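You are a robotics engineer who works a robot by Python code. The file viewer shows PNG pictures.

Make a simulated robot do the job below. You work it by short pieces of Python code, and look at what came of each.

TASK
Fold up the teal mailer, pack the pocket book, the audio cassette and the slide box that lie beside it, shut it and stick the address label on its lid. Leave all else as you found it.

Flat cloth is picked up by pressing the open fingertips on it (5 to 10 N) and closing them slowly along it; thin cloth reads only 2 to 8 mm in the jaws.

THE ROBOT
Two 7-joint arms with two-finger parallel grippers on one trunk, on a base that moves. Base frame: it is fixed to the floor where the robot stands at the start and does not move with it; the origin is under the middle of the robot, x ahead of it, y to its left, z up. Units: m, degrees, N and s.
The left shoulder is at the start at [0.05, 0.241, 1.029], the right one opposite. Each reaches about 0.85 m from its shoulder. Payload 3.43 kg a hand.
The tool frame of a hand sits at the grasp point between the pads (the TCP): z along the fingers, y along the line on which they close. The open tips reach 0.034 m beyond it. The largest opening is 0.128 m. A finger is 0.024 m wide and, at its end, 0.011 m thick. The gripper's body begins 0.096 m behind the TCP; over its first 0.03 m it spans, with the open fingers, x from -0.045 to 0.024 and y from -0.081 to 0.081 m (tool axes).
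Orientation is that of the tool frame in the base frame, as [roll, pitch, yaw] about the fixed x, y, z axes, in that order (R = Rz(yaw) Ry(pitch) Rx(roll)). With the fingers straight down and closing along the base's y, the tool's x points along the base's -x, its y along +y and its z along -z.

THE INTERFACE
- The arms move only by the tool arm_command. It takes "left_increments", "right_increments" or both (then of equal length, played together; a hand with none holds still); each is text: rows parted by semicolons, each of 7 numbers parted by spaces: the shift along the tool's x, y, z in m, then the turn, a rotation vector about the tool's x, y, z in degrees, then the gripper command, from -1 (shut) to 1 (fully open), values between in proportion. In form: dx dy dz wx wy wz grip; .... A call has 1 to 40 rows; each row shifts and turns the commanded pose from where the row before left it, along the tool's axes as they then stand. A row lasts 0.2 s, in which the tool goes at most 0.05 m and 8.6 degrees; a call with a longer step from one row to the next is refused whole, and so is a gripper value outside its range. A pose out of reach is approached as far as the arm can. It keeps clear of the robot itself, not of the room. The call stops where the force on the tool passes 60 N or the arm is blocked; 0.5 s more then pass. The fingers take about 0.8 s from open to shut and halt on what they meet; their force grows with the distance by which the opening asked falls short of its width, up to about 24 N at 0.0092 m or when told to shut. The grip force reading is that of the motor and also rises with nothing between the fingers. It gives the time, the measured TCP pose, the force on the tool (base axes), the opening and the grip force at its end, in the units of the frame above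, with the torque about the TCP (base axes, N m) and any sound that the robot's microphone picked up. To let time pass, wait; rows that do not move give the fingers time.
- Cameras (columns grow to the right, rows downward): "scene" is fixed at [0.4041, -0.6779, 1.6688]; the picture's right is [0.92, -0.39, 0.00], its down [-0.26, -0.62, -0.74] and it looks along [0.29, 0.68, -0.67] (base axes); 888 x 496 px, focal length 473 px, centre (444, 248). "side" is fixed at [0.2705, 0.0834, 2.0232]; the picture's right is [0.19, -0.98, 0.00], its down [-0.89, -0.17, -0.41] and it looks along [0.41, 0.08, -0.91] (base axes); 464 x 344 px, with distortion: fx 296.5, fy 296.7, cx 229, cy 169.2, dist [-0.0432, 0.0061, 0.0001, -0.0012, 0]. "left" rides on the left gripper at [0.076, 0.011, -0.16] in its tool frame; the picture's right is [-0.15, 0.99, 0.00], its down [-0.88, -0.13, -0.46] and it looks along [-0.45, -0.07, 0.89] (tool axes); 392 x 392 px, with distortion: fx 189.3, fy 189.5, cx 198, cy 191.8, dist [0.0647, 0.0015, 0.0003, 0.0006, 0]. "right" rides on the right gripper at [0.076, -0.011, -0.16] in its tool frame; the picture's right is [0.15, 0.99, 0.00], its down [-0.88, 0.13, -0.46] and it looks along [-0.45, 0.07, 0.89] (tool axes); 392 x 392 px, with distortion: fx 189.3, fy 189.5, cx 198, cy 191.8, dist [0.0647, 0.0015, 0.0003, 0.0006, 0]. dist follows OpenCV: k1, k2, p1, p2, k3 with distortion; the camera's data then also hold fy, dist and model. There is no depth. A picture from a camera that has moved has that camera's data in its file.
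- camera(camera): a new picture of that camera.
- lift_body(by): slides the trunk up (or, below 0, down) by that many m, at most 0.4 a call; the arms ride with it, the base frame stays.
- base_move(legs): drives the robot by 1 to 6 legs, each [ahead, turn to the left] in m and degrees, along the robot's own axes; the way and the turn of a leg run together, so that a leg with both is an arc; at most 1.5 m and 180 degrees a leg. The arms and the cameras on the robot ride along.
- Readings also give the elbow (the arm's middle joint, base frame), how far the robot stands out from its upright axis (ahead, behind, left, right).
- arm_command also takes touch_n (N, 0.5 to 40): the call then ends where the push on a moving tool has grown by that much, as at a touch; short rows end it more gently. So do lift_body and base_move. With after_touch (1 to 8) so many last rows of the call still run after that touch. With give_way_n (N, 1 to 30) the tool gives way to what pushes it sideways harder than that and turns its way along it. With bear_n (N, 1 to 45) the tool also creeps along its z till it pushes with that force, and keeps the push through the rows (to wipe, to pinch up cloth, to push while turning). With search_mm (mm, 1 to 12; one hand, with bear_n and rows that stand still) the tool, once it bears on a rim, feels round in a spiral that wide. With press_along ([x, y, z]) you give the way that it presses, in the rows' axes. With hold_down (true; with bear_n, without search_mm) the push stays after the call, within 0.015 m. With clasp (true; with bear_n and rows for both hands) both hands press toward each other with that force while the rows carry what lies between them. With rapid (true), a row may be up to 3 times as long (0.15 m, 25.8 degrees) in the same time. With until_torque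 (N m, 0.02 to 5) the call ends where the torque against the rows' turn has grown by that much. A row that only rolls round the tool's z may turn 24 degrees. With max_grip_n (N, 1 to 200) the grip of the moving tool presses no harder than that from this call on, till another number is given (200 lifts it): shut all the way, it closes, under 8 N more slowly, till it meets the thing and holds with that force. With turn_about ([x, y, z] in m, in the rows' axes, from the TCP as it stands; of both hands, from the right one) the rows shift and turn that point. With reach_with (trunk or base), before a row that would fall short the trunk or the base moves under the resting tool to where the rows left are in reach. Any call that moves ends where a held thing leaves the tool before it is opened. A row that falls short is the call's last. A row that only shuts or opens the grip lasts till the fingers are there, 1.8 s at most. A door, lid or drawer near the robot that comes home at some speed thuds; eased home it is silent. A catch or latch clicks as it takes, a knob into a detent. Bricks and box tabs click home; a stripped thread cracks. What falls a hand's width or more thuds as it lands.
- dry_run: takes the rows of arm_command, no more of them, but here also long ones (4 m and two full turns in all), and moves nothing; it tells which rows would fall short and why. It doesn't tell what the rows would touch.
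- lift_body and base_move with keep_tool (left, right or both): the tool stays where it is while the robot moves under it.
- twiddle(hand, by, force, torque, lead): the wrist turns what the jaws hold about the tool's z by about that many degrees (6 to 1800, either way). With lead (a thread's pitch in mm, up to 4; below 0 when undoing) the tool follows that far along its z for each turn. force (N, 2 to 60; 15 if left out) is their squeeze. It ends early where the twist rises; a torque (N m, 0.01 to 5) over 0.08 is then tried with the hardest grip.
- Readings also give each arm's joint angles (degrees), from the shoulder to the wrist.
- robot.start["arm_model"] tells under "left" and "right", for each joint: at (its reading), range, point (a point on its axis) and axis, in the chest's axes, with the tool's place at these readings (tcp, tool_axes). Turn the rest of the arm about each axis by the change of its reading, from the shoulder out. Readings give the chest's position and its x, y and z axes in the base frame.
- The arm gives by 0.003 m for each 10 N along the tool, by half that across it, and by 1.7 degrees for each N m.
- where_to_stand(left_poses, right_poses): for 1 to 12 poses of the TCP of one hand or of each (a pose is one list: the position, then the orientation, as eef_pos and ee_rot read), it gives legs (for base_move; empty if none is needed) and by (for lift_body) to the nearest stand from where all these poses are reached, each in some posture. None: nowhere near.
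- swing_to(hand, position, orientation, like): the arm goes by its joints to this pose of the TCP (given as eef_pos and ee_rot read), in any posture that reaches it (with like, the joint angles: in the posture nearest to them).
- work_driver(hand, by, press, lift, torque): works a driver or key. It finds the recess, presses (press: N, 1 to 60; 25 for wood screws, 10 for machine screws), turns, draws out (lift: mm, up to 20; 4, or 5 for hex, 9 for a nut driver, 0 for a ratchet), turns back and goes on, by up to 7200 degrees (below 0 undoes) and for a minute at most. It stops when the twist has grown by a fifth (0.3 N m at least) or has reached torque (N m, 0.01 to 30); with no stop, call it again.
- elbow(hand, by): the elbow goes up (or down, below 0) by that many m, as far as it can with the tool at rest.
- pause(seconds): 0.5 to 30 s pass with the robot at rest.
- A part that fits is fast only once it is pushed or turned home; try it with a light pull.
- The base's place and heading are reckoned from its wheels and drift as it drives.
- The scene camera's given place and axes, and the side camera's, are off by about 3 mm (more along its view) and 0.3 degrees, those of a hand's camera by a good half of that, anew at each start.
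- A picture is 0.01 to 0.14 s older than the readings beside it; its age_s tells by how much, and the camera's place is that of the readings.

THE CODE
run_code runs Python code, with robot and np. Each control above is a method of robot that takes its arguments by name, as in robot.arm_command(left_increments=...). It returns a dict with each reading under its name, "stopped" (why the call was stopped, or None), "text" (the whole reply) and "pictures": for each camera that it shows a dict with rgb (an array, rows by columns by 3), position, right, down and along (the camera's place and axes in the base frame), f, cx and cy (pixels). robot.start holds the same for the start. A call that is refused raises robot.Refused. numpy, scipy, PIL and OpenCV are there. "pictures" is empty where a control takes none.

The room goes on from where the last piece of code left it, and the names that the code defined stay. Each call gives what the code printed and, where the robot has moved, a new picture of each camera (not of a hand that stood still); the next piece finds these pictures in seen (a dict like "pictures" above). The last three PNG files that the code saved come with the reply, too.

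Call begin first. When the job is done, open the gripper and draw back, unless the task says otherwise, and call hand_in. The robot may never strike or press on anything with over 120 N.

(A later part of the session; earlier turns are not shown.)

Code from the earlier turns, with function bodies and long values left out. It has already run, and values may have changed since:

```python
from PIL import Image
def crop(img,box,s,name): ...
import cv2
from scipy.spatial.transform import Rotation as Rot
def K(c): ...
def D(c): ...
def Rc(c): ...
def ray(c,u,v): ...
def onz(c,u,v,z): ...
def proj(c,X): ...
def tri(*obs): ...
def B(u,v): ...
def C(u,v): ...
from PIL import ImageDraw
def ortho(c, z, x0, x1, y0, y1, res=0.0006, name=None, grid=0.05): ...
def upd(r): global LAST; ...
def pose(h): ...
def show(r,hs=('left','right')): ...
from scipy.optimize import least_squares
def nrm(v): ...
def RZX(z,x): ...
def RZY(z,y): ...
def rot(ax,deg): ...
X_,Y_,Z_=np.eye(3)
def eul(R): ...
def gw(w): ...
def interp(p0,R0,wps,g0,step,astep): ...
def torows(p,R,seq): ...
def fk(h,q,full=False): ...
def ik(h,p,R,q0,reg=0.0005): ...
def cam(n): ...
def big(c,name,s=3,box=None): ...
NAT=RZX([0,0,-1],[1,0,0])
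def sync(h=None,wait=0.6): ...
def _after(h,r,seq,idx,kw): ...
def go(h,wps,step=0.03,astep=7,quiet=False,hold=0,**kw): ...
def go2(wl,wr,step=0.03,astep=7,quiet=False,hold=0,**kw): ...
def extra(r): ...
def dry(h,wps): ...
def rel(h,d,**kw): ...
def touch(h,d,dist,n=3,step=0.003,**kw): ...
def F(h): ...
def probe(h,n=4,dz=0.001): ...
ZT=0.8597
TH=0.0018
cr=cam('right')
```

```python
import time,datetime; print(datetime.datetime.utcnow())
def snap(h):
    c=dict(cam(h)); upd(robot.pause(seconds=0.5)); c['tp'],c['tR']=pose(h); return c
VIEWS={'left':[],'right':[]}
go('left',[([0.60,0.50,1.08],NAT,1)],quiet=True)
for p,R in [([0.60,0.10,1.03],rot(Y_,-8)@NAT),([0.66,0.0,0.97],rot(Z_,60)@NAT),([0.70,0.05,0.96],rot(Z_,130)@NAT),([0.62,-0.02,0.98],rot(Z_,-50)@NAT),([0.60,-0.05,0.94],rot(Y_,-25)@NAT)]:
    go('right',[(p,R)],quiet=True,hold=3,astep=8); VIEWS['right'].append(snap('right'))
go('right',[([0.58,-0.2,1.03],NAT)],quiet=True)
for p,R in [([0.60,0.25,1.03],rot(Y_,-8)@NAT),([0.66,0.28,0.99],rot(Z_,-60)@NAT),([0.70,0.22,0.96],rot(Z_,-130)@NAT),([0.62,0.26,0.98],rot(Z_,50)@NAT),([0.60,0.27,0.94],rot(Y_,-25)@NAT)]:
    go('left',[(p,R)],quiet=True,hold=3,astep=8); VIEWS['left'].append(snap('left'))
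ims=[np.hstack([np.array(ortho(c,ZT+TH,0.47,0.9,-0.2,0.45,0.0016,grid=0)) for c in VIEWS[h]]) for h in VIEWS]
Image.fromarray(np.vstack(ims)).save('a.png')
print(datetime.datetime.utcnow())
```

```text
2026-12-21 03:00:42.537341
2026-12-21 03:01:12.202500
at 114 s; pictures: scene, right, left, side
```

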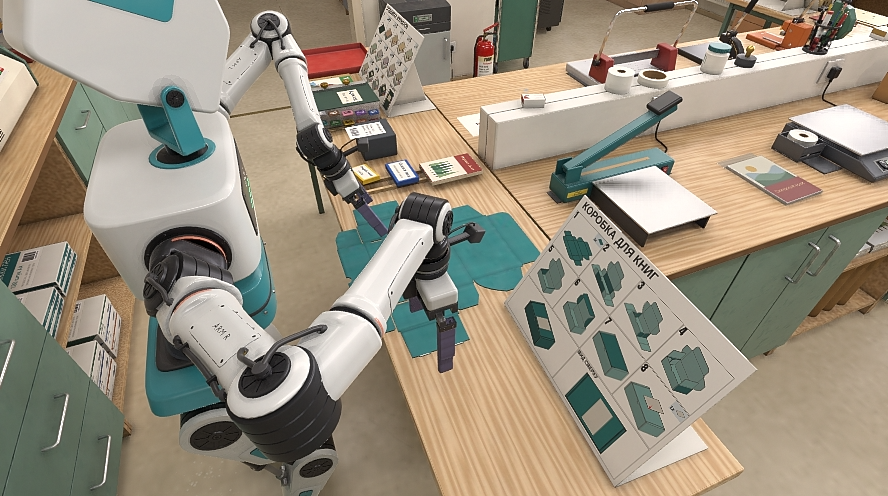

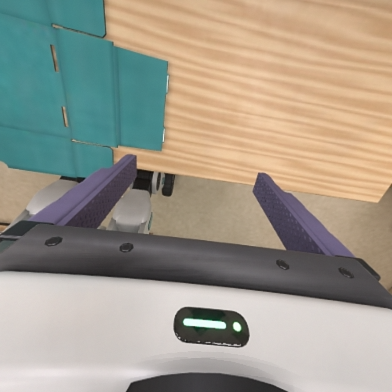

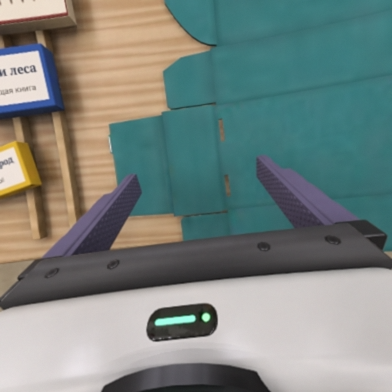

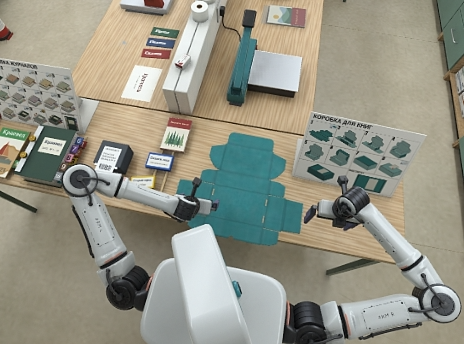

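```python
from scipy.ndimage import map_coordinates, gaussian_filter, binary_dilation
def tealness(rgb):
    a=rgb.astype(float)+3; return np.clip(((a[...,1]-a[...,0])/(a[...,1]+a[...,0])),-0.15,0.35)
def lin_teal(rgb):
    a=rgb.astype(float); return a[...,1]-a[...,0]
CORR={k:np.zeros(6) for k in('left','right','scene','side')}
def corrected(c,x):
    c=dict(c); R=Rc(c); dR=Rot.from_rotvec(x[3:]).as_matrix()
    c['position']=np.array(c['position'])+R.T@x[:3]; R2=dR@R; U,_,Vt=np.linalg.svd(R2); R2=U@Vt
    c['right'],c['down'],c['along']=R2; return c
fixed={'scene':dict(cam('scene')),'side':dict(cam('side'))}
allv=[(h,c) for h in VIEWS for c in VIEWS[h]]+list(fixed.items())
def softmask(c):
    a=c['rgb'].astype(float); t=tealness(c['rgb'])
    teal=t>0.15; wood=(a[...,0]>a[...,1]+8)&(a[...,1]>a[...,2]+8)&(a[...,0]>120)
    # linear mix on the red channel, normalised locally
    def loc(m,v):
        m=cv2.erode(m.astype(np.uint8),np.ones((3,3),np.uint8)).astype(float); w=gaussian_filter(m,4); return gaussian_filter(m*v,4)/(w+1e-6),w
    rt,wt=loc(teal,a[...,0]); rw,ww=loc(wood,a[...,0])
    s=np.where((wt>0.02)&(ww>0.02),np.clip((rw-a[...,0])/(rw-rt+1e-6),0,1),teal.astype(float))
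    bad=~(cv2.dilate((teal|wood).astype(np.uint8),np.ones((3,3),np.uint8))>0)
    bad=binary_dilation(bad,iterations=5)
    if c['rgb'].shape[0]==392: bad[222:]=True
    return gaussian_filter(s,1.0),bad
SM=[softmask(c) for h,c in allv]
xs,ys=np.meshgrid(np.arange(0.535,0.98,0.001),np.arange(-0.17,0.41,0.001)); W=np.stack([xs.ravel(),ys.ravel(),np.full(xs.size,ZT+0.001)],1)
def samp(i,x,W):
    uv=proj(corrected(allv[i][1],x),W); return map_coordinates(SM[i][0],[uv[:,1],uv[:,0]],order=1,cval=0),uv
S=[];V=[]
for i,(h,c) in enumerate(allv):
    s,uv=samp(i,np.zeros(6),W); H_,W_=c['rgb'].shape[:2]
    ok=(uv[:,0]>4)&(uv[:,0]<W_-5)&(uv[:,1]>4)&(uv[:,1]<H_-5)
    ok&=map_coordinates(SM[i][1].astype(float),[uv[:,1],uv[:,0]],order=0,cval=1)<0.5
    S.append(s);V.append(ok)
S=np.array(S);V=np.array(V); m=(S*V).sum(0)/np.maximum(V.sum(0),1)
sel=(m>0.25)&(m<0.75)&(V.sum(0)>=3); print(sel.sum())
Ws=W[sel];Vs=V[:,sel]; names=['left','right','scene','side']
def res(x):
    S=np.array([samp(i,x[6*names.index(h):6*names.index(h)+6],Ws)[0] for i,(h,c) in enumerate(allv)])
    m=(S*Vs).sum(0)/Vs.sum(0); sig=np.r_[np.tile([.002]*3+[.003]*3,2),np.tile([.005]*3+[.006]*3,2)]
    return np.r_[((S-m)*Vs)[Vs],x/sig*0.7]
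s=least_squares(res,np.zeros(24),x_scale=0.001,diff_step=None,jac=lambda x:np.stack([(res(x+e*2e-4)-res(x-e*2e-4))/4e-4 for e in np.eye(24)],1),loss='soft_l1',f_scale=0.3,max_nfev=15)
print(np.std(res(np.zeros(24))),np.std(res(s.x)))
for i,k in enumerate(names): CORR[k]=s.x[6*i:6*i+6]; print(k,CORR[k][:3]*1000,np.degrees(CORR[k][3:]))
O=np.array([np.array(ortho(corrected(c,CORR[h]),ZT+0.001,0.47,1.0,-0.2,0.45,0.0006,grid=0)).astype(float) for h,c in allv[:10]])
M=[]
xs=np.arange(1.0,0.47,-0.0006); ys=np.arange(0.45,-0.2,-0.0006); Yg,Xg=np.meshgrid(ys,xs); Wg=np.stack([Xg,Yg,np.full_like(Xg,ZT+0.001)],-1)
for i,(h,c) in enumerate(allv[:10]):
    uv=proj(corrected(c,CORR[h]),Wg); M.append(map_coordinates(SM[i][1].astype(float),[uv[...,1],uv[...,0]],order=0,cval=1)<0.5)
M=np.array(M)[...,None]; MOS=((O*M).sum(0)/np.maximum(M.sum(0),1)).astype(np.uint8); Image.fromarray(MOS).save('a.png')
```

```text
7878
0.2619573226609782 0.14628131523285734
left [ 3.6113 -1.9401  8.2208] [-0.4664  0.158  -0.6279]
right [-5.9332 -0.2238  9.9158] [-0.5744 -0.7823 -0.8925]
scene [-2.4402 13.0259 64.7457] [-0.5669  0.2535 -0.6737]
side [  0.3327 -31.2331  43.3119] [ 2.0024  0.0816 -0.5583]
at 114 s; pictures: a.png
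```

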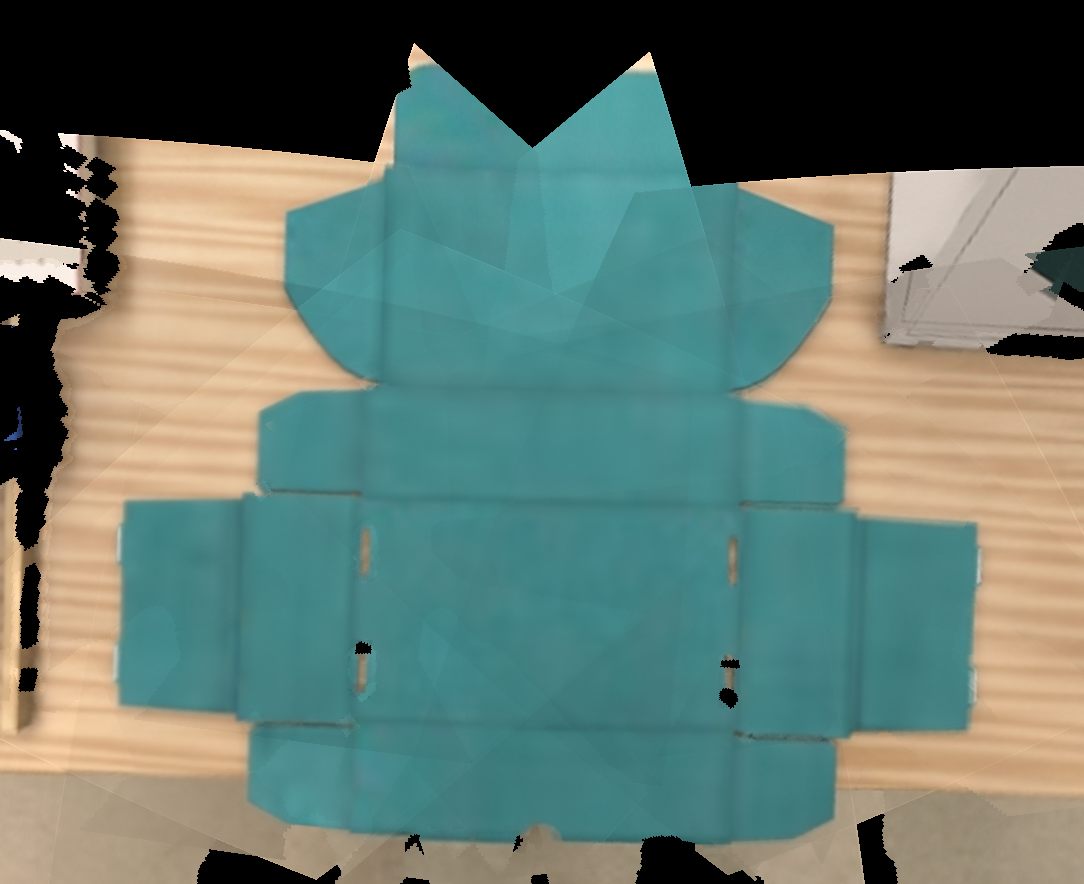

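```python
m=(S*V).sum(0)/np.maximum(V.sum(0),1)
band=binary_dilation(((m>0.25)&(m<0.75)).reshape(-1,len(np.arange(0.535,0.98,0.001))),iterations=7).ravel()
sel=band&(V.sum(0)>=3)&(np.random.rand(len(m))<0.3); print(sel.sum())
Ws=W[sel];Vs=V[:,sel]
def res(x):
    S=np.array([samp(i,x[6*names.index(h):6*names.index(h)+6],Ws)[0] for i,(h,c) in enumerate(allv)])
    m=(S*Vs).sum(0)/Vs.sum(0); sig=np.r_[np.tile([.002]*3+[.003]*3,2),np.tile([.003,.003,.006]+[.005]*3,2)]
    return np.r_[((S-m)*Vs)[Vs],x/sig*0.7]
s=least_squares(res,np.zeros(24),x_scale=0.001,jac=lambda x:np.stack([(res(x+e*2e-4)-res(x-e*2e-4))/4e-4 for e in np.eye(24)],1),max_nfev=15)
print(np.std(res(np.zeros(24))),np.std(res(s.x)))
for i,k in enumerate(names): CORR[k]=s.x[6*i:6*i+6]; print(k,CORR[k][:3]*1000,np.degrees(CORR[k][3:]))
O=np.array([np.array(ortho(corrected(c,CORR[h]),ZT+0.001,0.47,1.0,-0.2,0.45,0.0005,grid=0)).astype(float) for h,c in allv[:10]])
M=[]
xs=np.arange(1.0,0.47,-0.0005); ys=np.arange(0.45,-0.2,-0.0005); Yg,Xg=np.meshgrid(ys,xs); Wg=np.stack([Xg,Yg,np.full_like(Xg,ZT+0.001)],-1)
for i,(h,c) in enumerate(allv[:10]):
    uv=proj(corrected(c,CORR[h]),Wg); M.append(map_coordinates(SM[i][1].astype(float),[uv[...,1],uv[...,0]],order=0,cval=1)<0.5)
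M=np.array(M)[...,None]; MOS=((O*M).sum(0)/np.maximum(M.sum(0),1)).astype(np.uint8); Image.fromarray(MOS).save('a.png')
```

```text
8329
0.17391178553122802 0.10709922670771008
left [ 3.3497 -1.4339  0.5101] [-0.0242  0.1504  0.0816]
right [-1.7806 -0.1001  1.9443] [-0.1328 -0.5201 -0.4124]
scene [ -3.129  -10.921   -7.7334] [ 0.4811 -0.1596  0.233 ]
side [-1.0876  3.3713 -1.1367] [ 0.1006  0.1442 -0.031 ]
at 114 s; pictures: a.png
```

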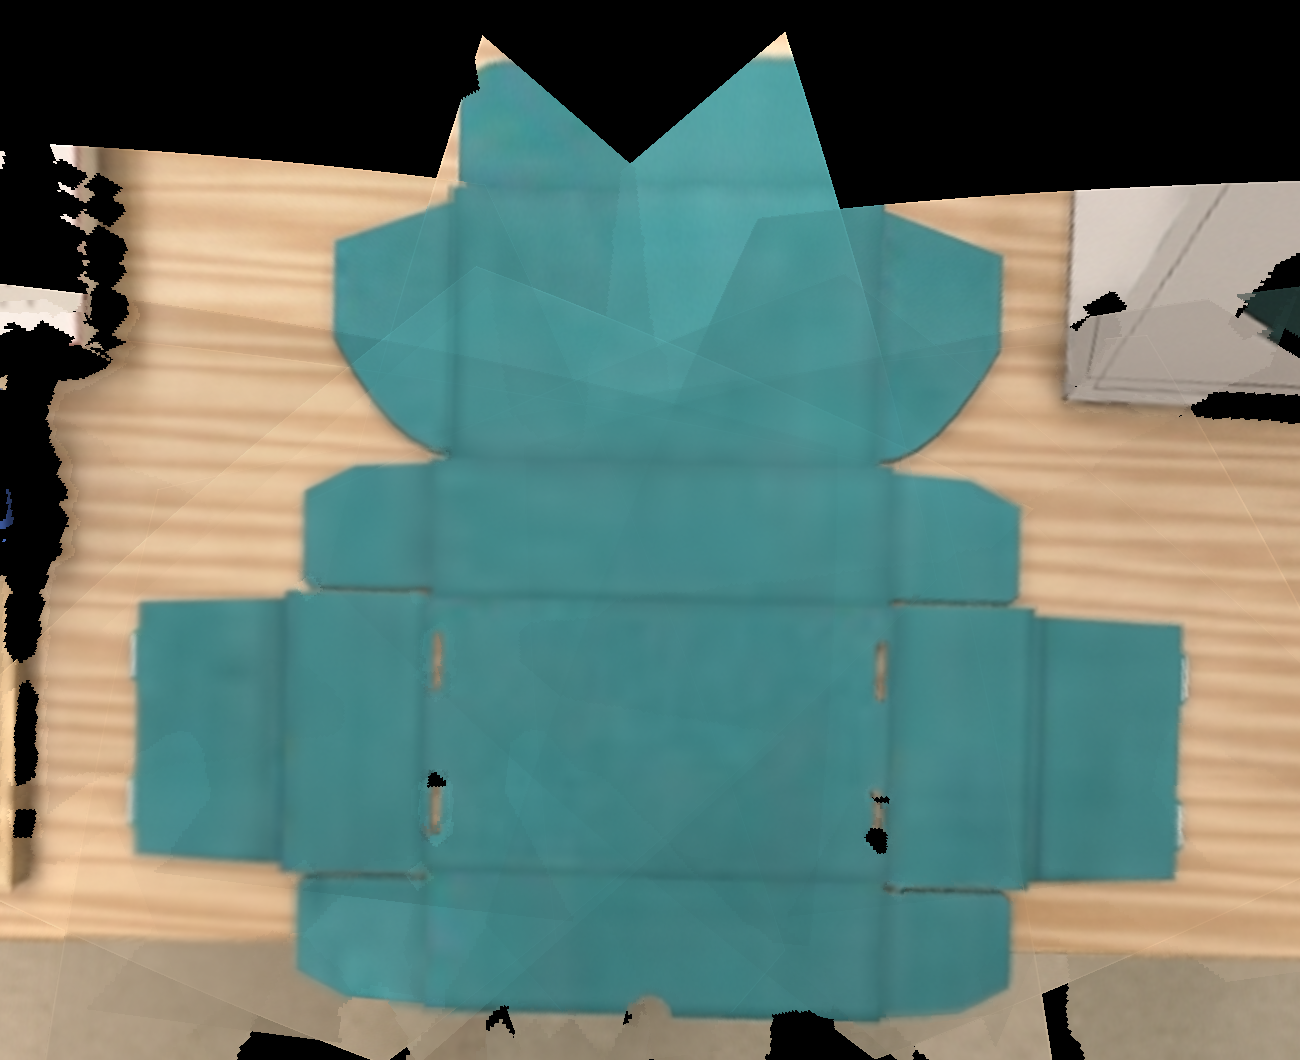

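```python
_cam0=cam
def cam(n): return corrected(robot.camera(camera=n)['pictures'][n],CORR[n])
BOX=dict(c=np.array([0.631,0.1213,ZT+0.001]),yaw=-1.38)
def BR(): return rot(Z_,BOX['yaw'])
def W_(u): return BOX['c']+np.asarray(u,float)@BR().T
def B_(p): return (np.asarray(p,float)-BOX['c'])@BR()
A_,Bh=0.0694,0.1163; HF,HB,HO,RIM,HI,LL,LT,LW=0.068,0.0695,0.071,0.0055,0.0675,0.1365,0.0645,0.1068
ANG=dict(f=0,b=0,lid=0,tuck=0,wl=0,wr=0,efl=0,efr=0,ebl=0,ebr=0,ol=0,r1l=0,r2l=0,orr=0,r1r=0,r2r=0)
def child(T,o,d,ang):
    # frame: origin o, x along d (in the parent's plane), z the inner side; folded by ang toward the inner side
    R,t=T; d=np.array([d[0],d[1],0.]); y=np.cross(Z_,d); R0=np.stack([d,y,Z_],1)@rot(Y_,-ang)
    return R@R0,t+R@np.array([o[0],o[1],0.])
def panels(a=None):
    a={**ANG,**(a or {})}; T0=(BR(),BOX['c']); out={}
    def add(n,T,poly): out[n]=np.array([T[1]+T[0]@np.array([x,y,0]) for x,y in poly]); FR[n]=T
    rect=lambda L,w:[(0,-w),(L,-w),(L,w),(0,w)]
    add('floor',T0,[(-A_,-Bh),(A_,-Bh),(A_,Bh),(-A_,Bh)])
    Tf=child(T0,(-A_,0),(-1,0),a['f']); add('f',Tf,rect(HF,0.1143))
    Tb=child(T0,(A_,0),(1,0),a['b']); add('b',Tb,rect(HB,0.1143))
    ear=[(0,0.002),(0.061,0.002),(0.064,0.005),(0.064,0.051),(0.04,0.064),(0,0.066)]
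    for n,T,s in(('efl',Tf,-1),('efr',Tf,1),('ebl',Tb,1),('ebr',Tb,-1)):
        add(n,child(T,(0,s*0.1143),(0,s),a[n]),[(x,-s*y) for x,y in ear])
    Tl=child(Tb,(HB,0),(1,0),a['lid']); add('lid',Tl,rect(LL,LW))
    add('tuck',child(Tl,(LL,0),(1,0),a['tuck']),[(0,-.102),(LT-.015,-.102),(LT-.004,-.098),(LT,-.087),(LT,.087),(LT-.004,.098),(LT-.015,.102),(0,.102)])
    wing=[(0,0.002),(0.012,0.005),(0.03,0.018),(0.048,0.04),(0.0595,0.059),(0.0595,0.106),(0,0.127)]
    for n,s in(('wl',1),('wr',-1)): add(n,child(Tl,(0,s*LW),(0,s),a[n]),[(x,-s*y) for x,y in wing])
    for k,o,s in(('l','ol',1),('r','orr',-1)):
        To=child(T0,(0,s*Bh),(0,s),a[o]); add(o,To,rect(HO,0.0697))
        Tr=child(To,(HO,0),(1,0),a['r1'+k]); add('r1'+k,Tr,rect(RIM,0.066))
        add('r2'+k,child(Tr,(RIM,0),(1,0),a['r2'+k]),[(0,-.0655),(HI,-.063),(HI,.063),(0,.0655)])
    return out
FR={}
def overlay(c,name=None,a=None,s=3,box=None,only=None,margin=0.05):
    pn=panels(a)
    if box is None:
        if c['rgb'].shape[0]==392: box=(0,0,392,260)
        else:
            pts=np.vstack(list(pn.values())); uv=proj(c,pts); box=(int(uv[:,0].min()-25),int(uv[:,1].min()-35),int(uv[:,0].max()+25),int(uv[:,1].max()+20))
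            s=min(8,int(1100/(box[2]-box[0])))
    I=Image.fromarray(c['rgb']).crop(box); I=I.resize((I.width*s,I.height*s),Image.BICUBIC); d=ImageDraw.Draw(I)
    for n,pl in pn.items():
        if only is not None and n not in only: continue
        q=np.vstack([np.linspace(pl[i],pl[(i+1)%len(pl)],8) for i in range(len(pl))]); uv=proj(c,q)
        if (uv<-900).any(): continue
        d.line([((u+0.5-box[0])*s,(v+0.5-box[1])*s) for u,v in uv],fill=(255,40,40),width=1)
    if name: I.save(name)
    return I
def tipc(w=0.0): return np.array([[sx*0.011,sy*(0.0105+w/2),0.034] for sx in(-1,1) for sy in(-1,1)])
def tcp_for(R,pt,n,w=0.0):
    # TCP such that the tip block just touches the plane through pt (n: normal pointing to the finger), tip centre over pt
    n=nrm(n); cs=tipc(w)@R.T; c0=R@np.array([0,0,0.034]); return np.array(pt)-c0+n*(c0@n-(cs@n).min())
def lean(az,deg,xhint=None):
    # wrist leans toward azimuth az (0: +x, 90: +y), by deg from the vertical
    a=np.radians(az); t=np.radians(deg); z=-np.array([np.cos(a)*np.sin(t),np.sin(a)*np.sin(t),np.cos(t)])
    return RZX(z,xhint if xhint is not None else [1,0,0])
overlay(cam('left'),'a.png');overlay(cam('scene'),'b.png')
Rh=lean(80,22); ph=tcp_for(Rh,W_([0.04,0.06,0.001]),Z_)
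go('left',[([0.64,0.22,0.96],Rh,-1),(ph+[0,0,0.008],Rh)],quiet=True,hold=2)
touch('left',-Z_,0.02,2,0.002); rel('left',[0,0,-0.004],step=0.002,hold=3)
zf=lean(232,45)[:,2]; Rw=RZX(zf,np.cross(zf,BR()[:,1])*1.0); print(Rw)
```

```text
left [0.6731, 0.1922, 0.898] [158.2, 3.4, -1.3] F [0.2, -0.5, 1.8] T [0.01, 0.0, -0.01] w 0.0 ff 18.9 q [100.2, 32.8, -114.7, 93.6, -64.5, 55.1, 49.1]
STOPPED stopped in row 6 (left hand): the force on the tool changed by as much as was asked; the commanded pose now lies on the row's line, as far along as the tool got
left [0.6736, 0.1913, 0.8985] [158.2, 3.4, -1.4] F [-0.9, 1.4, 7.1] T [-0.03, -0.02, 0.01] w 0.0 ff 18.9 q [100.0, 32.8, -114.7, 93.6, -64.6, 54.9, 49.1]
[[ 0.8586  0.2708  0.4353]
 [-0.0207 -0.8301  0.5572]
 [ 0.5123 -0.4874 -0.7071]]
at 120 s; pictures: scene, left, side, a.png, b.png
```

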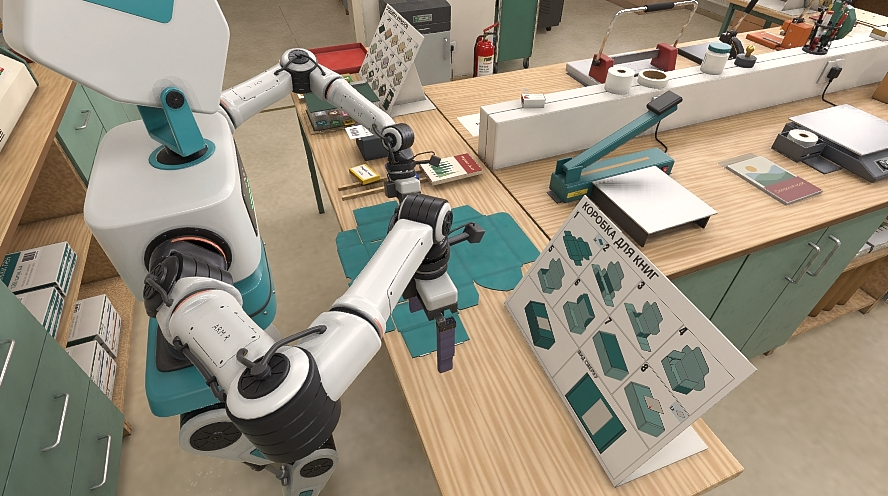

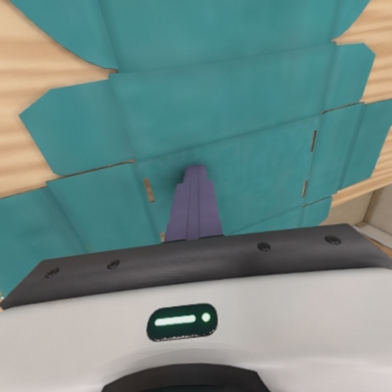

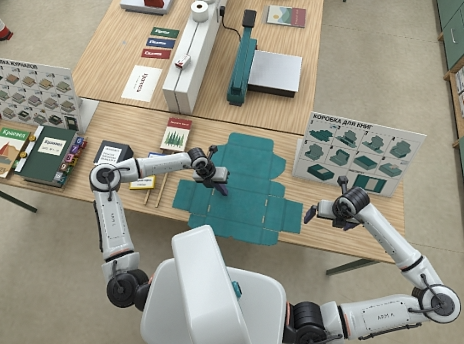

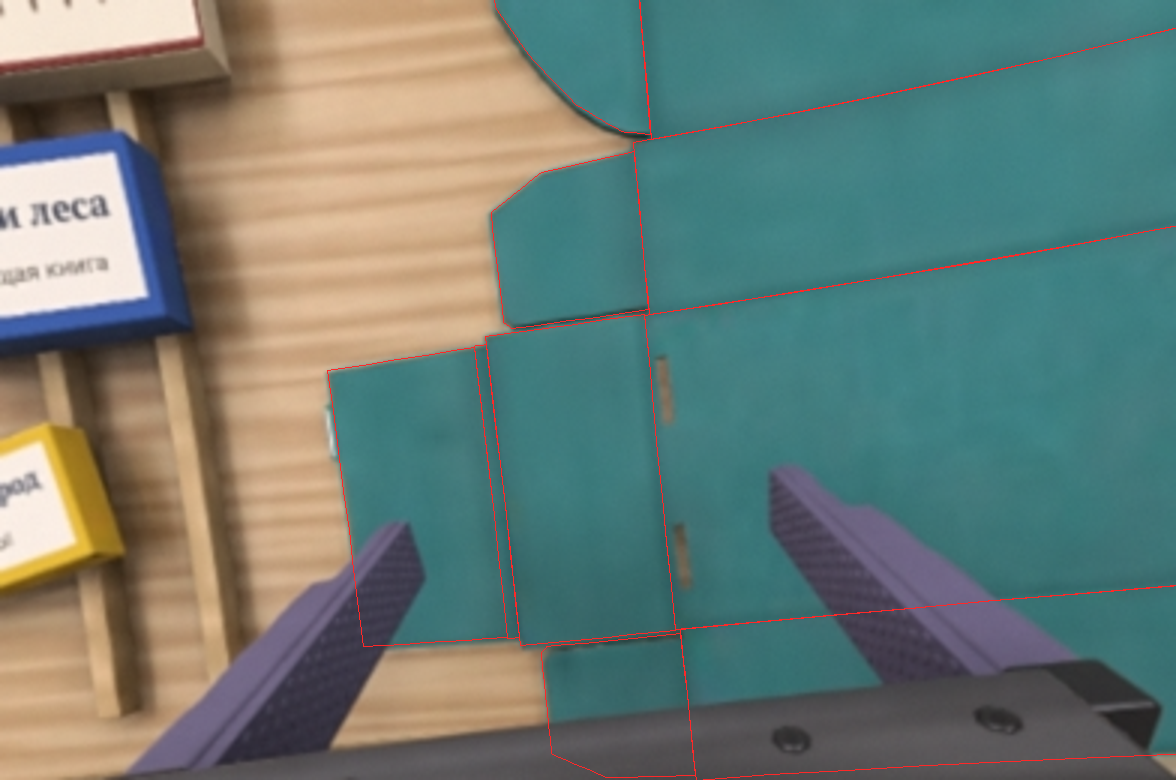

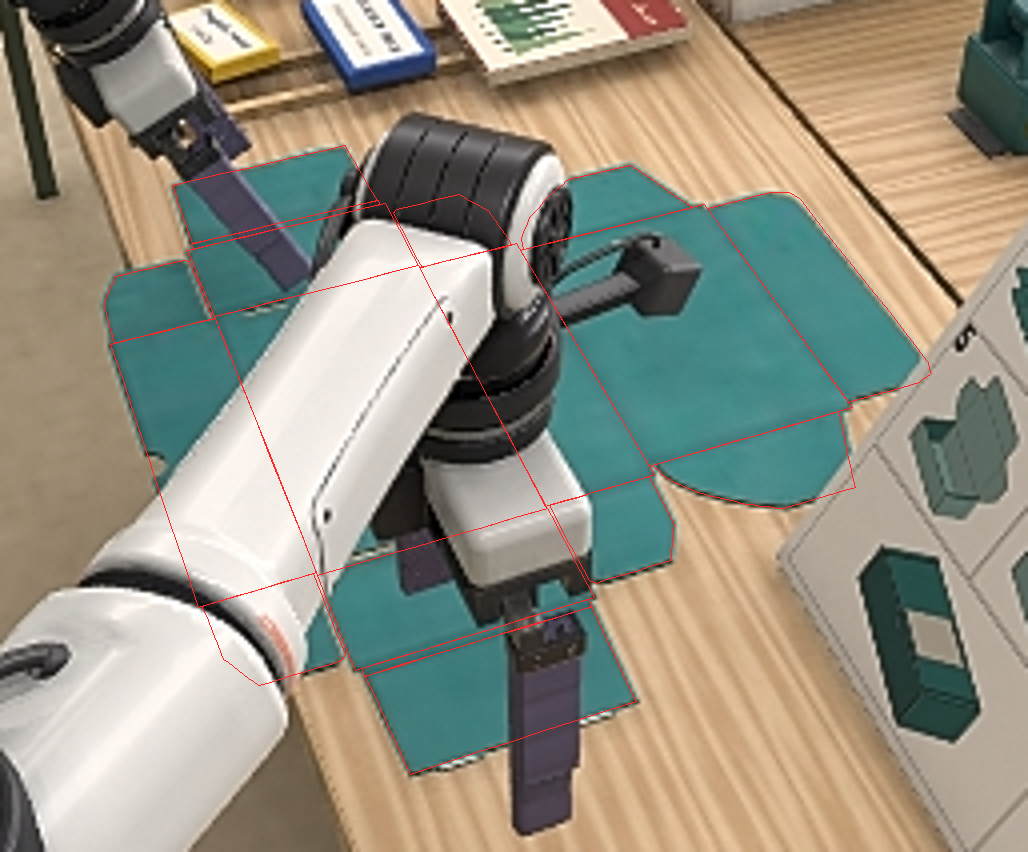

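```python
def flap_pose(R,hinge,d0,up,L,th,s=0.018,face=None,w=0.0,off=0.001):
    # hinge: point on the hinge line; d0: flap direction when flat; up: the side it folds to
    t=np.radians(th); d=np.cos(t)*d0+np.sin(t)*up; n=np.sin(t)*d0-np.cos(t)*up
    E=hinge+d*L+n*off; face=np.array([0.012,0,0]) if face is None else face
    p=E-R@(face+np.array([0,0,0.034-s]))
    cs=p+tipc(w)@R.T; pen=((cs-E)@n).min()
    return p-n*min(pen,0)
ex,ey=BR()[:,0],BR()[:,1]
hf=W_([-A_,-0.045,0])
path=[(flap_pose(Rw,hf,-ex,Z_,HF,t),Rw) for t in range(0,61,6)]
p0=path[0][0]+np.array([-0.018,0,-0.012])
print(p0,[a[0] for a in path])
wp=[([0.50,-0.08,1.0],Rw,-1),(p0+[-0.015,0,0.07],Rw),(p0+[-0.015,0,0],Rw),(p0,Rw)]
dry('right',wp+path)
```

```text
[0.4573 0.071  0.8529] [array([0.4753, 0.071 , 0.8649]), array([0.4756, 0.0709, 0.872 ]), array([0.4766, 0.0709, 0.879 ]), array([0.4783, 0.0709, 0.8859]), array([0.4808, 0.0708, 0.8926]), array([0.4839, 0.0707, 0.899 ]), array([0.4877, 0.0707, 0.905 ]), array([0.4921, 0.0706, 0.9106]), array([0.497 , 0.0704, 0.9157]), array([0.5025, 0.0703, 0.9203]), array([0.5084, 0.0702, 0.9243])]
DRY right 17 right hand would fall short: row 2, 3, 4, 5, 6, 7, 8, 9, 10, 11, 12, 13, 14, 15, 16, 17 (row 2: joint 4 at its end (1 is at the shoulder); short by 0.054 m and 16.0 degrees; the last pose is in reach with the trunk moved by -0.25 m; with reach_with the robot looks for a place from which the rows are in reach)
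at 120 s; pictures: scene, side
```

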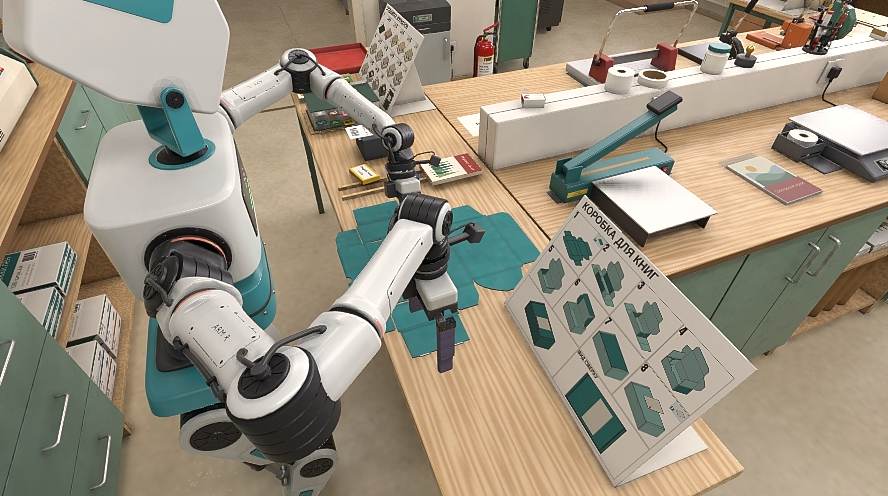

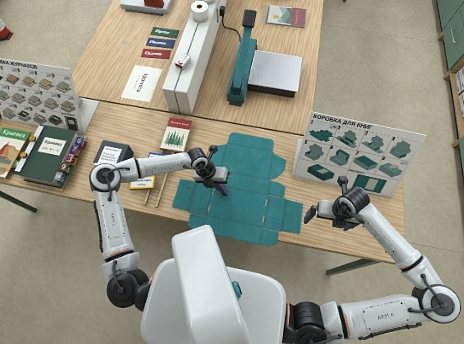

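```python
rel('left',[0,0,0.06],quiet=True)
r=upd(robot.base_move(legs=[[-0.10,0]])); print(r['robot x, y, heading']); sync()
go('left',[([0.62,0.20,0.98],lean(80,10))],quiet=True,hold=2)
overlay(cam('left'),'a.png')
dry('right',wp+path)
```

```text
[0.1005, 0.1175, -0.1]
DRY right 17 right hand would fall short: row 4, 5 (row 4: joint 4 at its end (1 is at the shoulder); short by 0.091 m and 0.0 degrees; another posture of the arm reaches the last pose; with reach_with the robot looks for a place from which the rows are in reach)
at 124 s; pictures: scene, right, left, side, a.png
```

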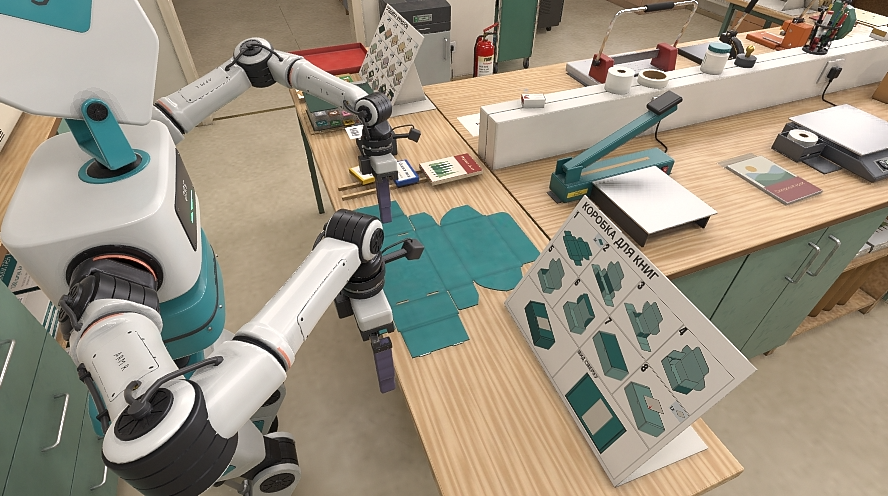

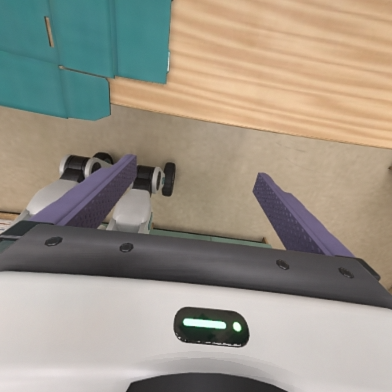

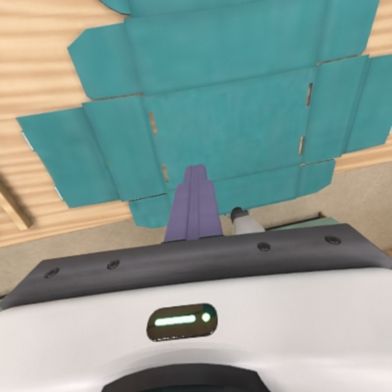

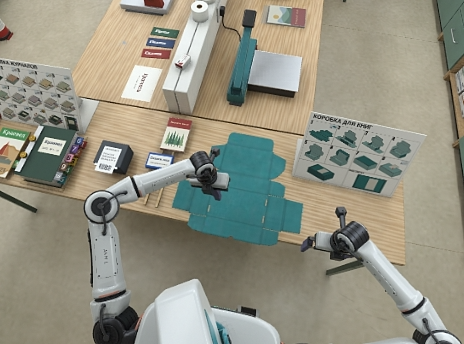

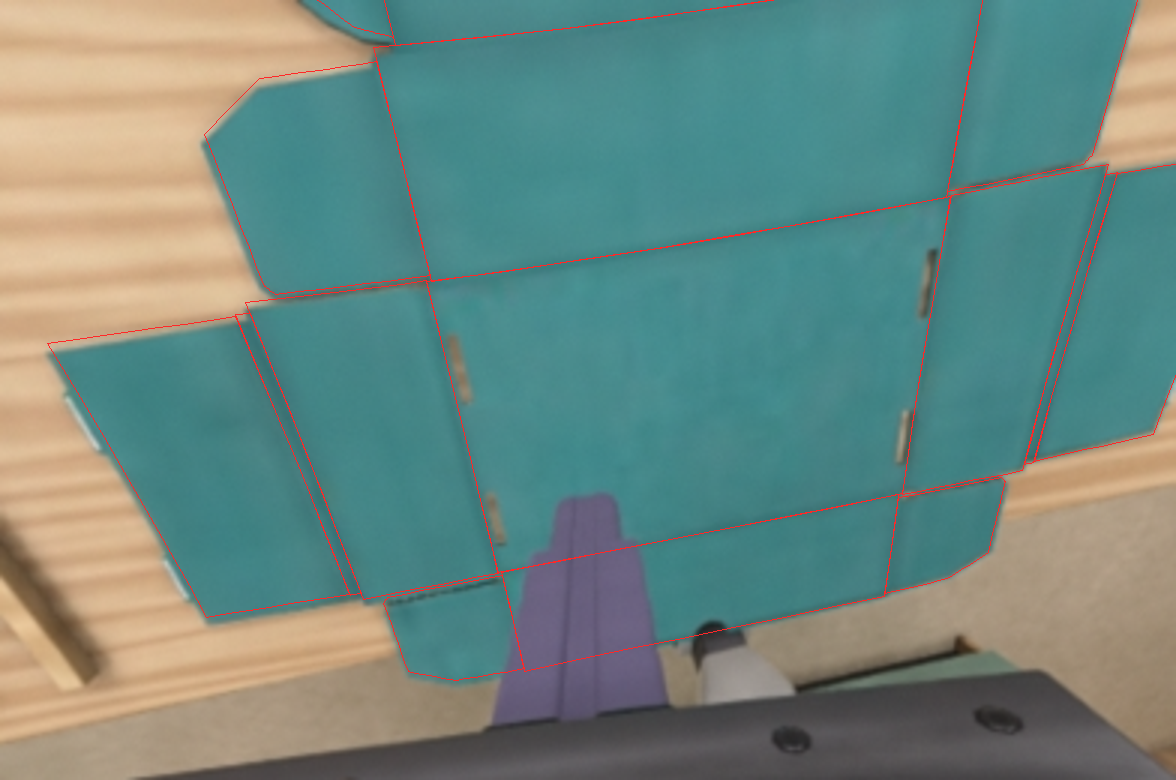

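```python
BOX['c'][:2]+=[-0.001,0.0005]; BOX['yaw']=-1.05
ex,ey=BR()[:,0],BR()[:,1]
def hold(h,u,v,R,press=0.005,w=0.0,approach=0.05):
    ph=tcp_for(R,W_([u,v,0.001]),Z_,w)
    go(h,[(ph+[0,0,approach],R,gw(w)),(ph+[0,0,0.006],R)],quiet=True,hold=1,step=0.025)
    go(h,[(ph+[0,0,-press],R)],step=0.003,hold=3)
hold('left',0.04,0.06,lean(80,22))
zf=lean(215,38)[:,2]; Rw=RZX(zf,np.cross(zf,ey)); print(Rw)
hf=W_([-A_,-0.035,0])
path=[(flap_pose(Rw,hf,-ex,Z_,HF,t),Rw) for t in range(0,61,6)]
p0=path[0][0]+np.array([-0.010,0,-0.008])
wp=[([0.49,-0.08,0.98],lean(215,15),-1),([0.48,0.06,0.94],lean(215,30)),(p0+[-0.010,0,0.04],Rw),(p0+[-0.010,0,0],Rw),(p0,Rw)]
r=dry('right',wp+path)
if 'every row' in r['text']: go('right',wp,hold=2,step=0.025)
```

```text
left [0.6737, 0.1946, 0.897] [158.2, 3.4, -1.4] F [-1.1, 0.5, 5.8] T [0.03, 0.01, 0.02] w 0.0 ff 18.6 q [92.7, 20.7, -107.9, 61.0, -58.4, 66.8, 31.5]
[[ 0.8453  0.1764  0.5043]
 [-0.0155 -0.9354  0.3531]
 [ 0.534  -0.3063 -0.788 ]]
DRY right 18 every row is in reach
right [0.4639, 0.0834, 0.8595] [-158.6, -32.1, -1.2] F [0.4, -0.5, -0.1] T [-0.01, -0.02, 0.01] w 0.0 ff 17.9 q [92.9, 28.2, -125.0, 136.2, -156.0, 63.1, 126.3]
at 131 s; pictures: scene, right, left, side
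```

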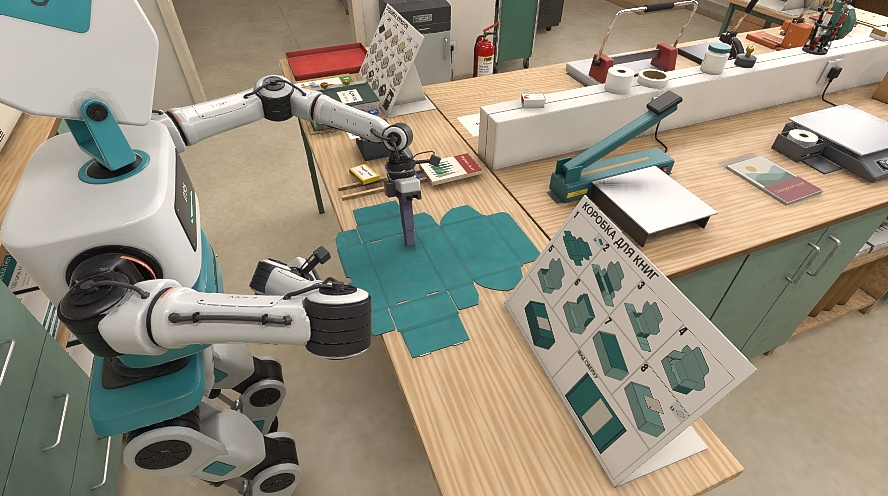

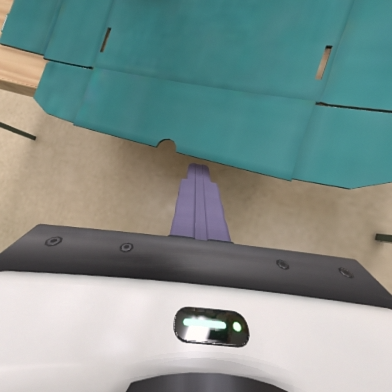

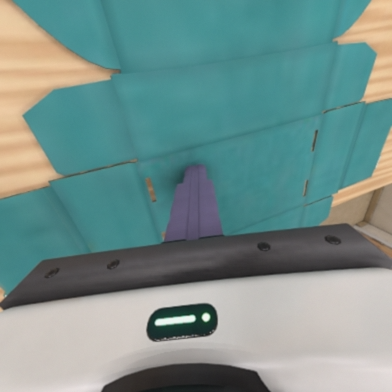

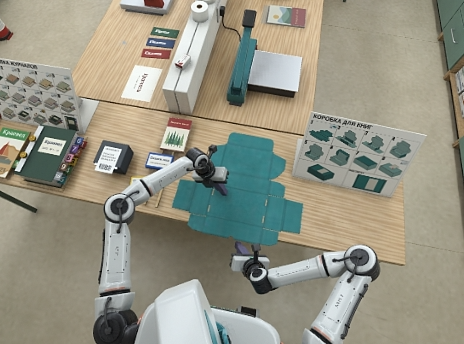

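```python
rel('left',[0,0,-0.002],quiet=True,hold=1)
for i in (0,3,6,10):
    pass
go('right',path[:4],step=0.005,hold=3)
go('right',path[4:7],step=0.005,hold=3)
go('right',path[7:],step=0.005,hold=3); print(F('left'))
overlay(cam('right'),'a.png',dict(f=60));overlay(cam('left'),'b.png',dict(f=60))
```

```text
right [0.4751, 0.0832, 0.886] [-158.7, -31.9, -1.1] F [-1.3, -1.6, -1.7] T [0.02, 0.03, -0.01] w 0.0 ff 18.0 q [96.6, 29.2, -123.2, 136.2, -150.7, 61.1, 123.8]
right [0.4826, 0.0842, 0.9068] [-158.7, -31.8, -0.9] F [-6.2, -2.6, -1.1] T [-0.03, 0.1, -0.01] w 0.0 ff 18.3 q [100.0, 30.3, -121.1, 136.3, -145.2, 59.6, 121.2]
right [0.5042, 0.083, 0.9253] [-158.7, -31.9, -1.0] F [-6.1, -1.7, -1.0] T [-0.05, 0.01, 0.03] w 0.0 ff 18.0 q [104.2, 31.3, -120.3, 133.9, -139.3, 55.7, 117.3]
[ 6.9 -1.6  9.5]
at 138 s; pictures: scene, right, left, side, a.png, b.png
```

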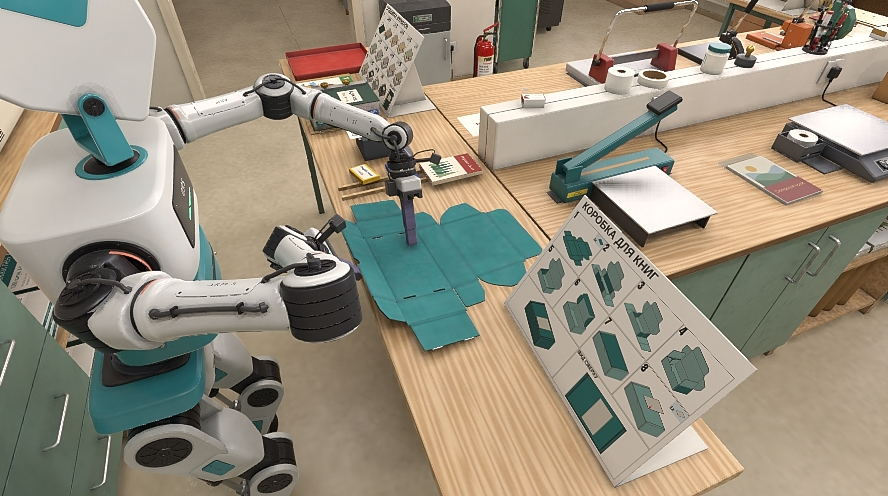

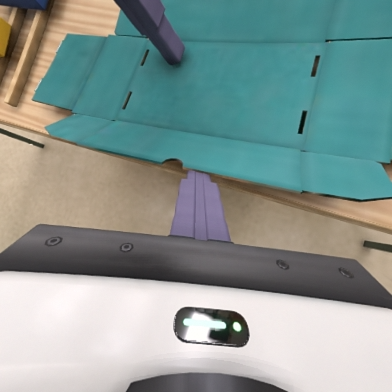

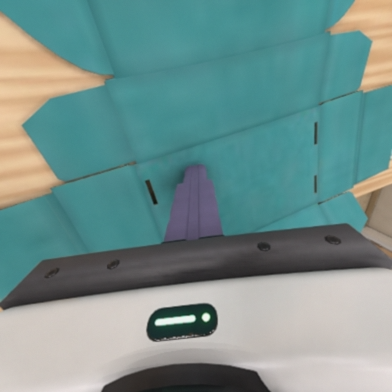

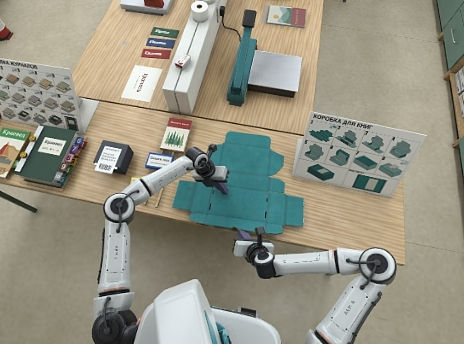

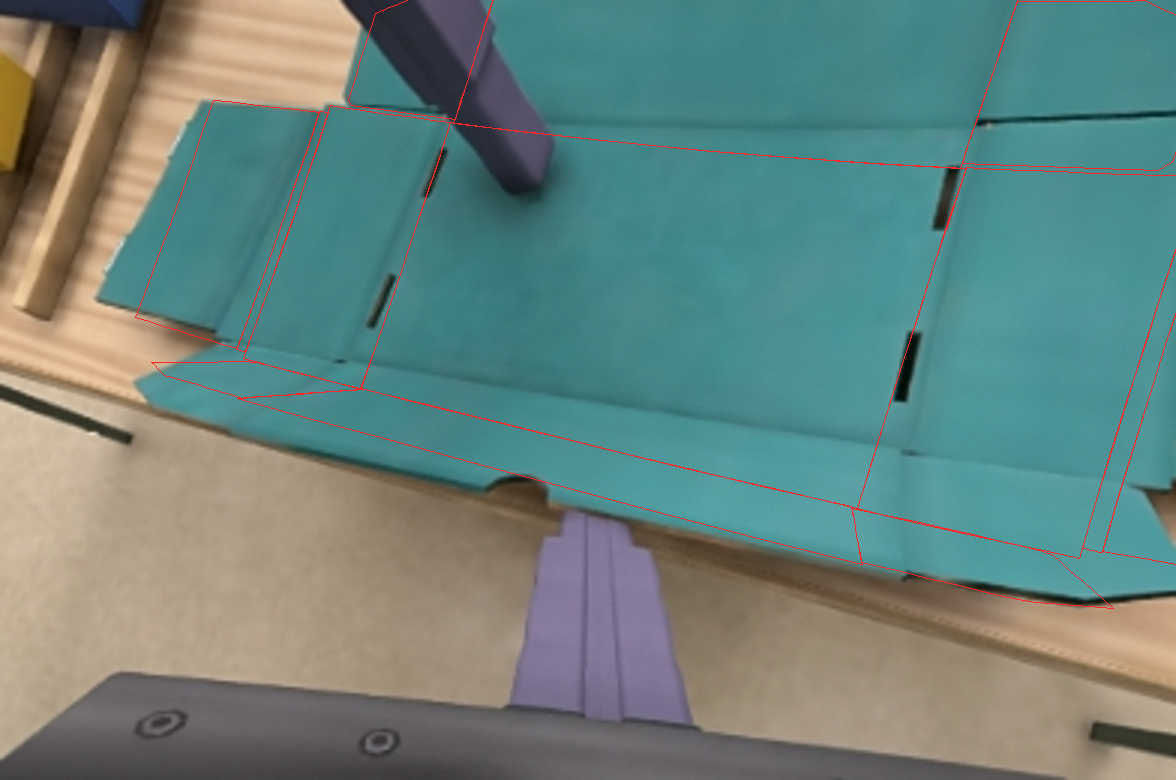

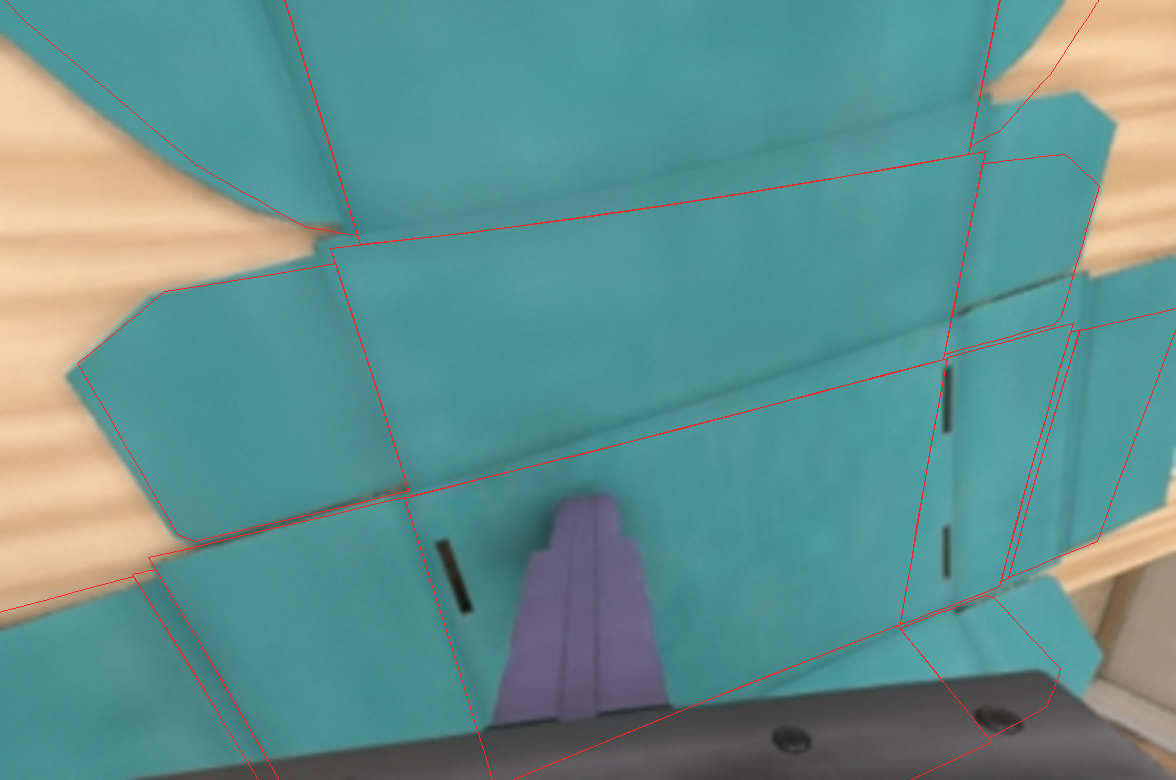

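```python
cR=cam('right');cL=cam('left');cS=cam('scene');cD=cam('side')
go('right',path[::-1][1:]+[(p0+[-0.015,0,0],Rw)],step=0.008,hold=3); print(F('left'),pose('left')[0])
overlay(cam('right'),'a.png');overlay(cam('scene'),'b.png')
```

```text
right [0.4503, 0.0839, 0.8568] [-158.6, -32.0, -1.2] F [-0.5, 0.7, 0.0] T [-0.01, 0.0, 0.04] w 0.0 ff 18.1 q [90.8, 27.4, -125.1, 138.0, -158.2, 66.4, 127.7]
[ 2.3 -0.3  6.3] [0.6747 0.1939 0.8977]
at 142 s; pictures: scene, right, left, side, a.png, b.png
```

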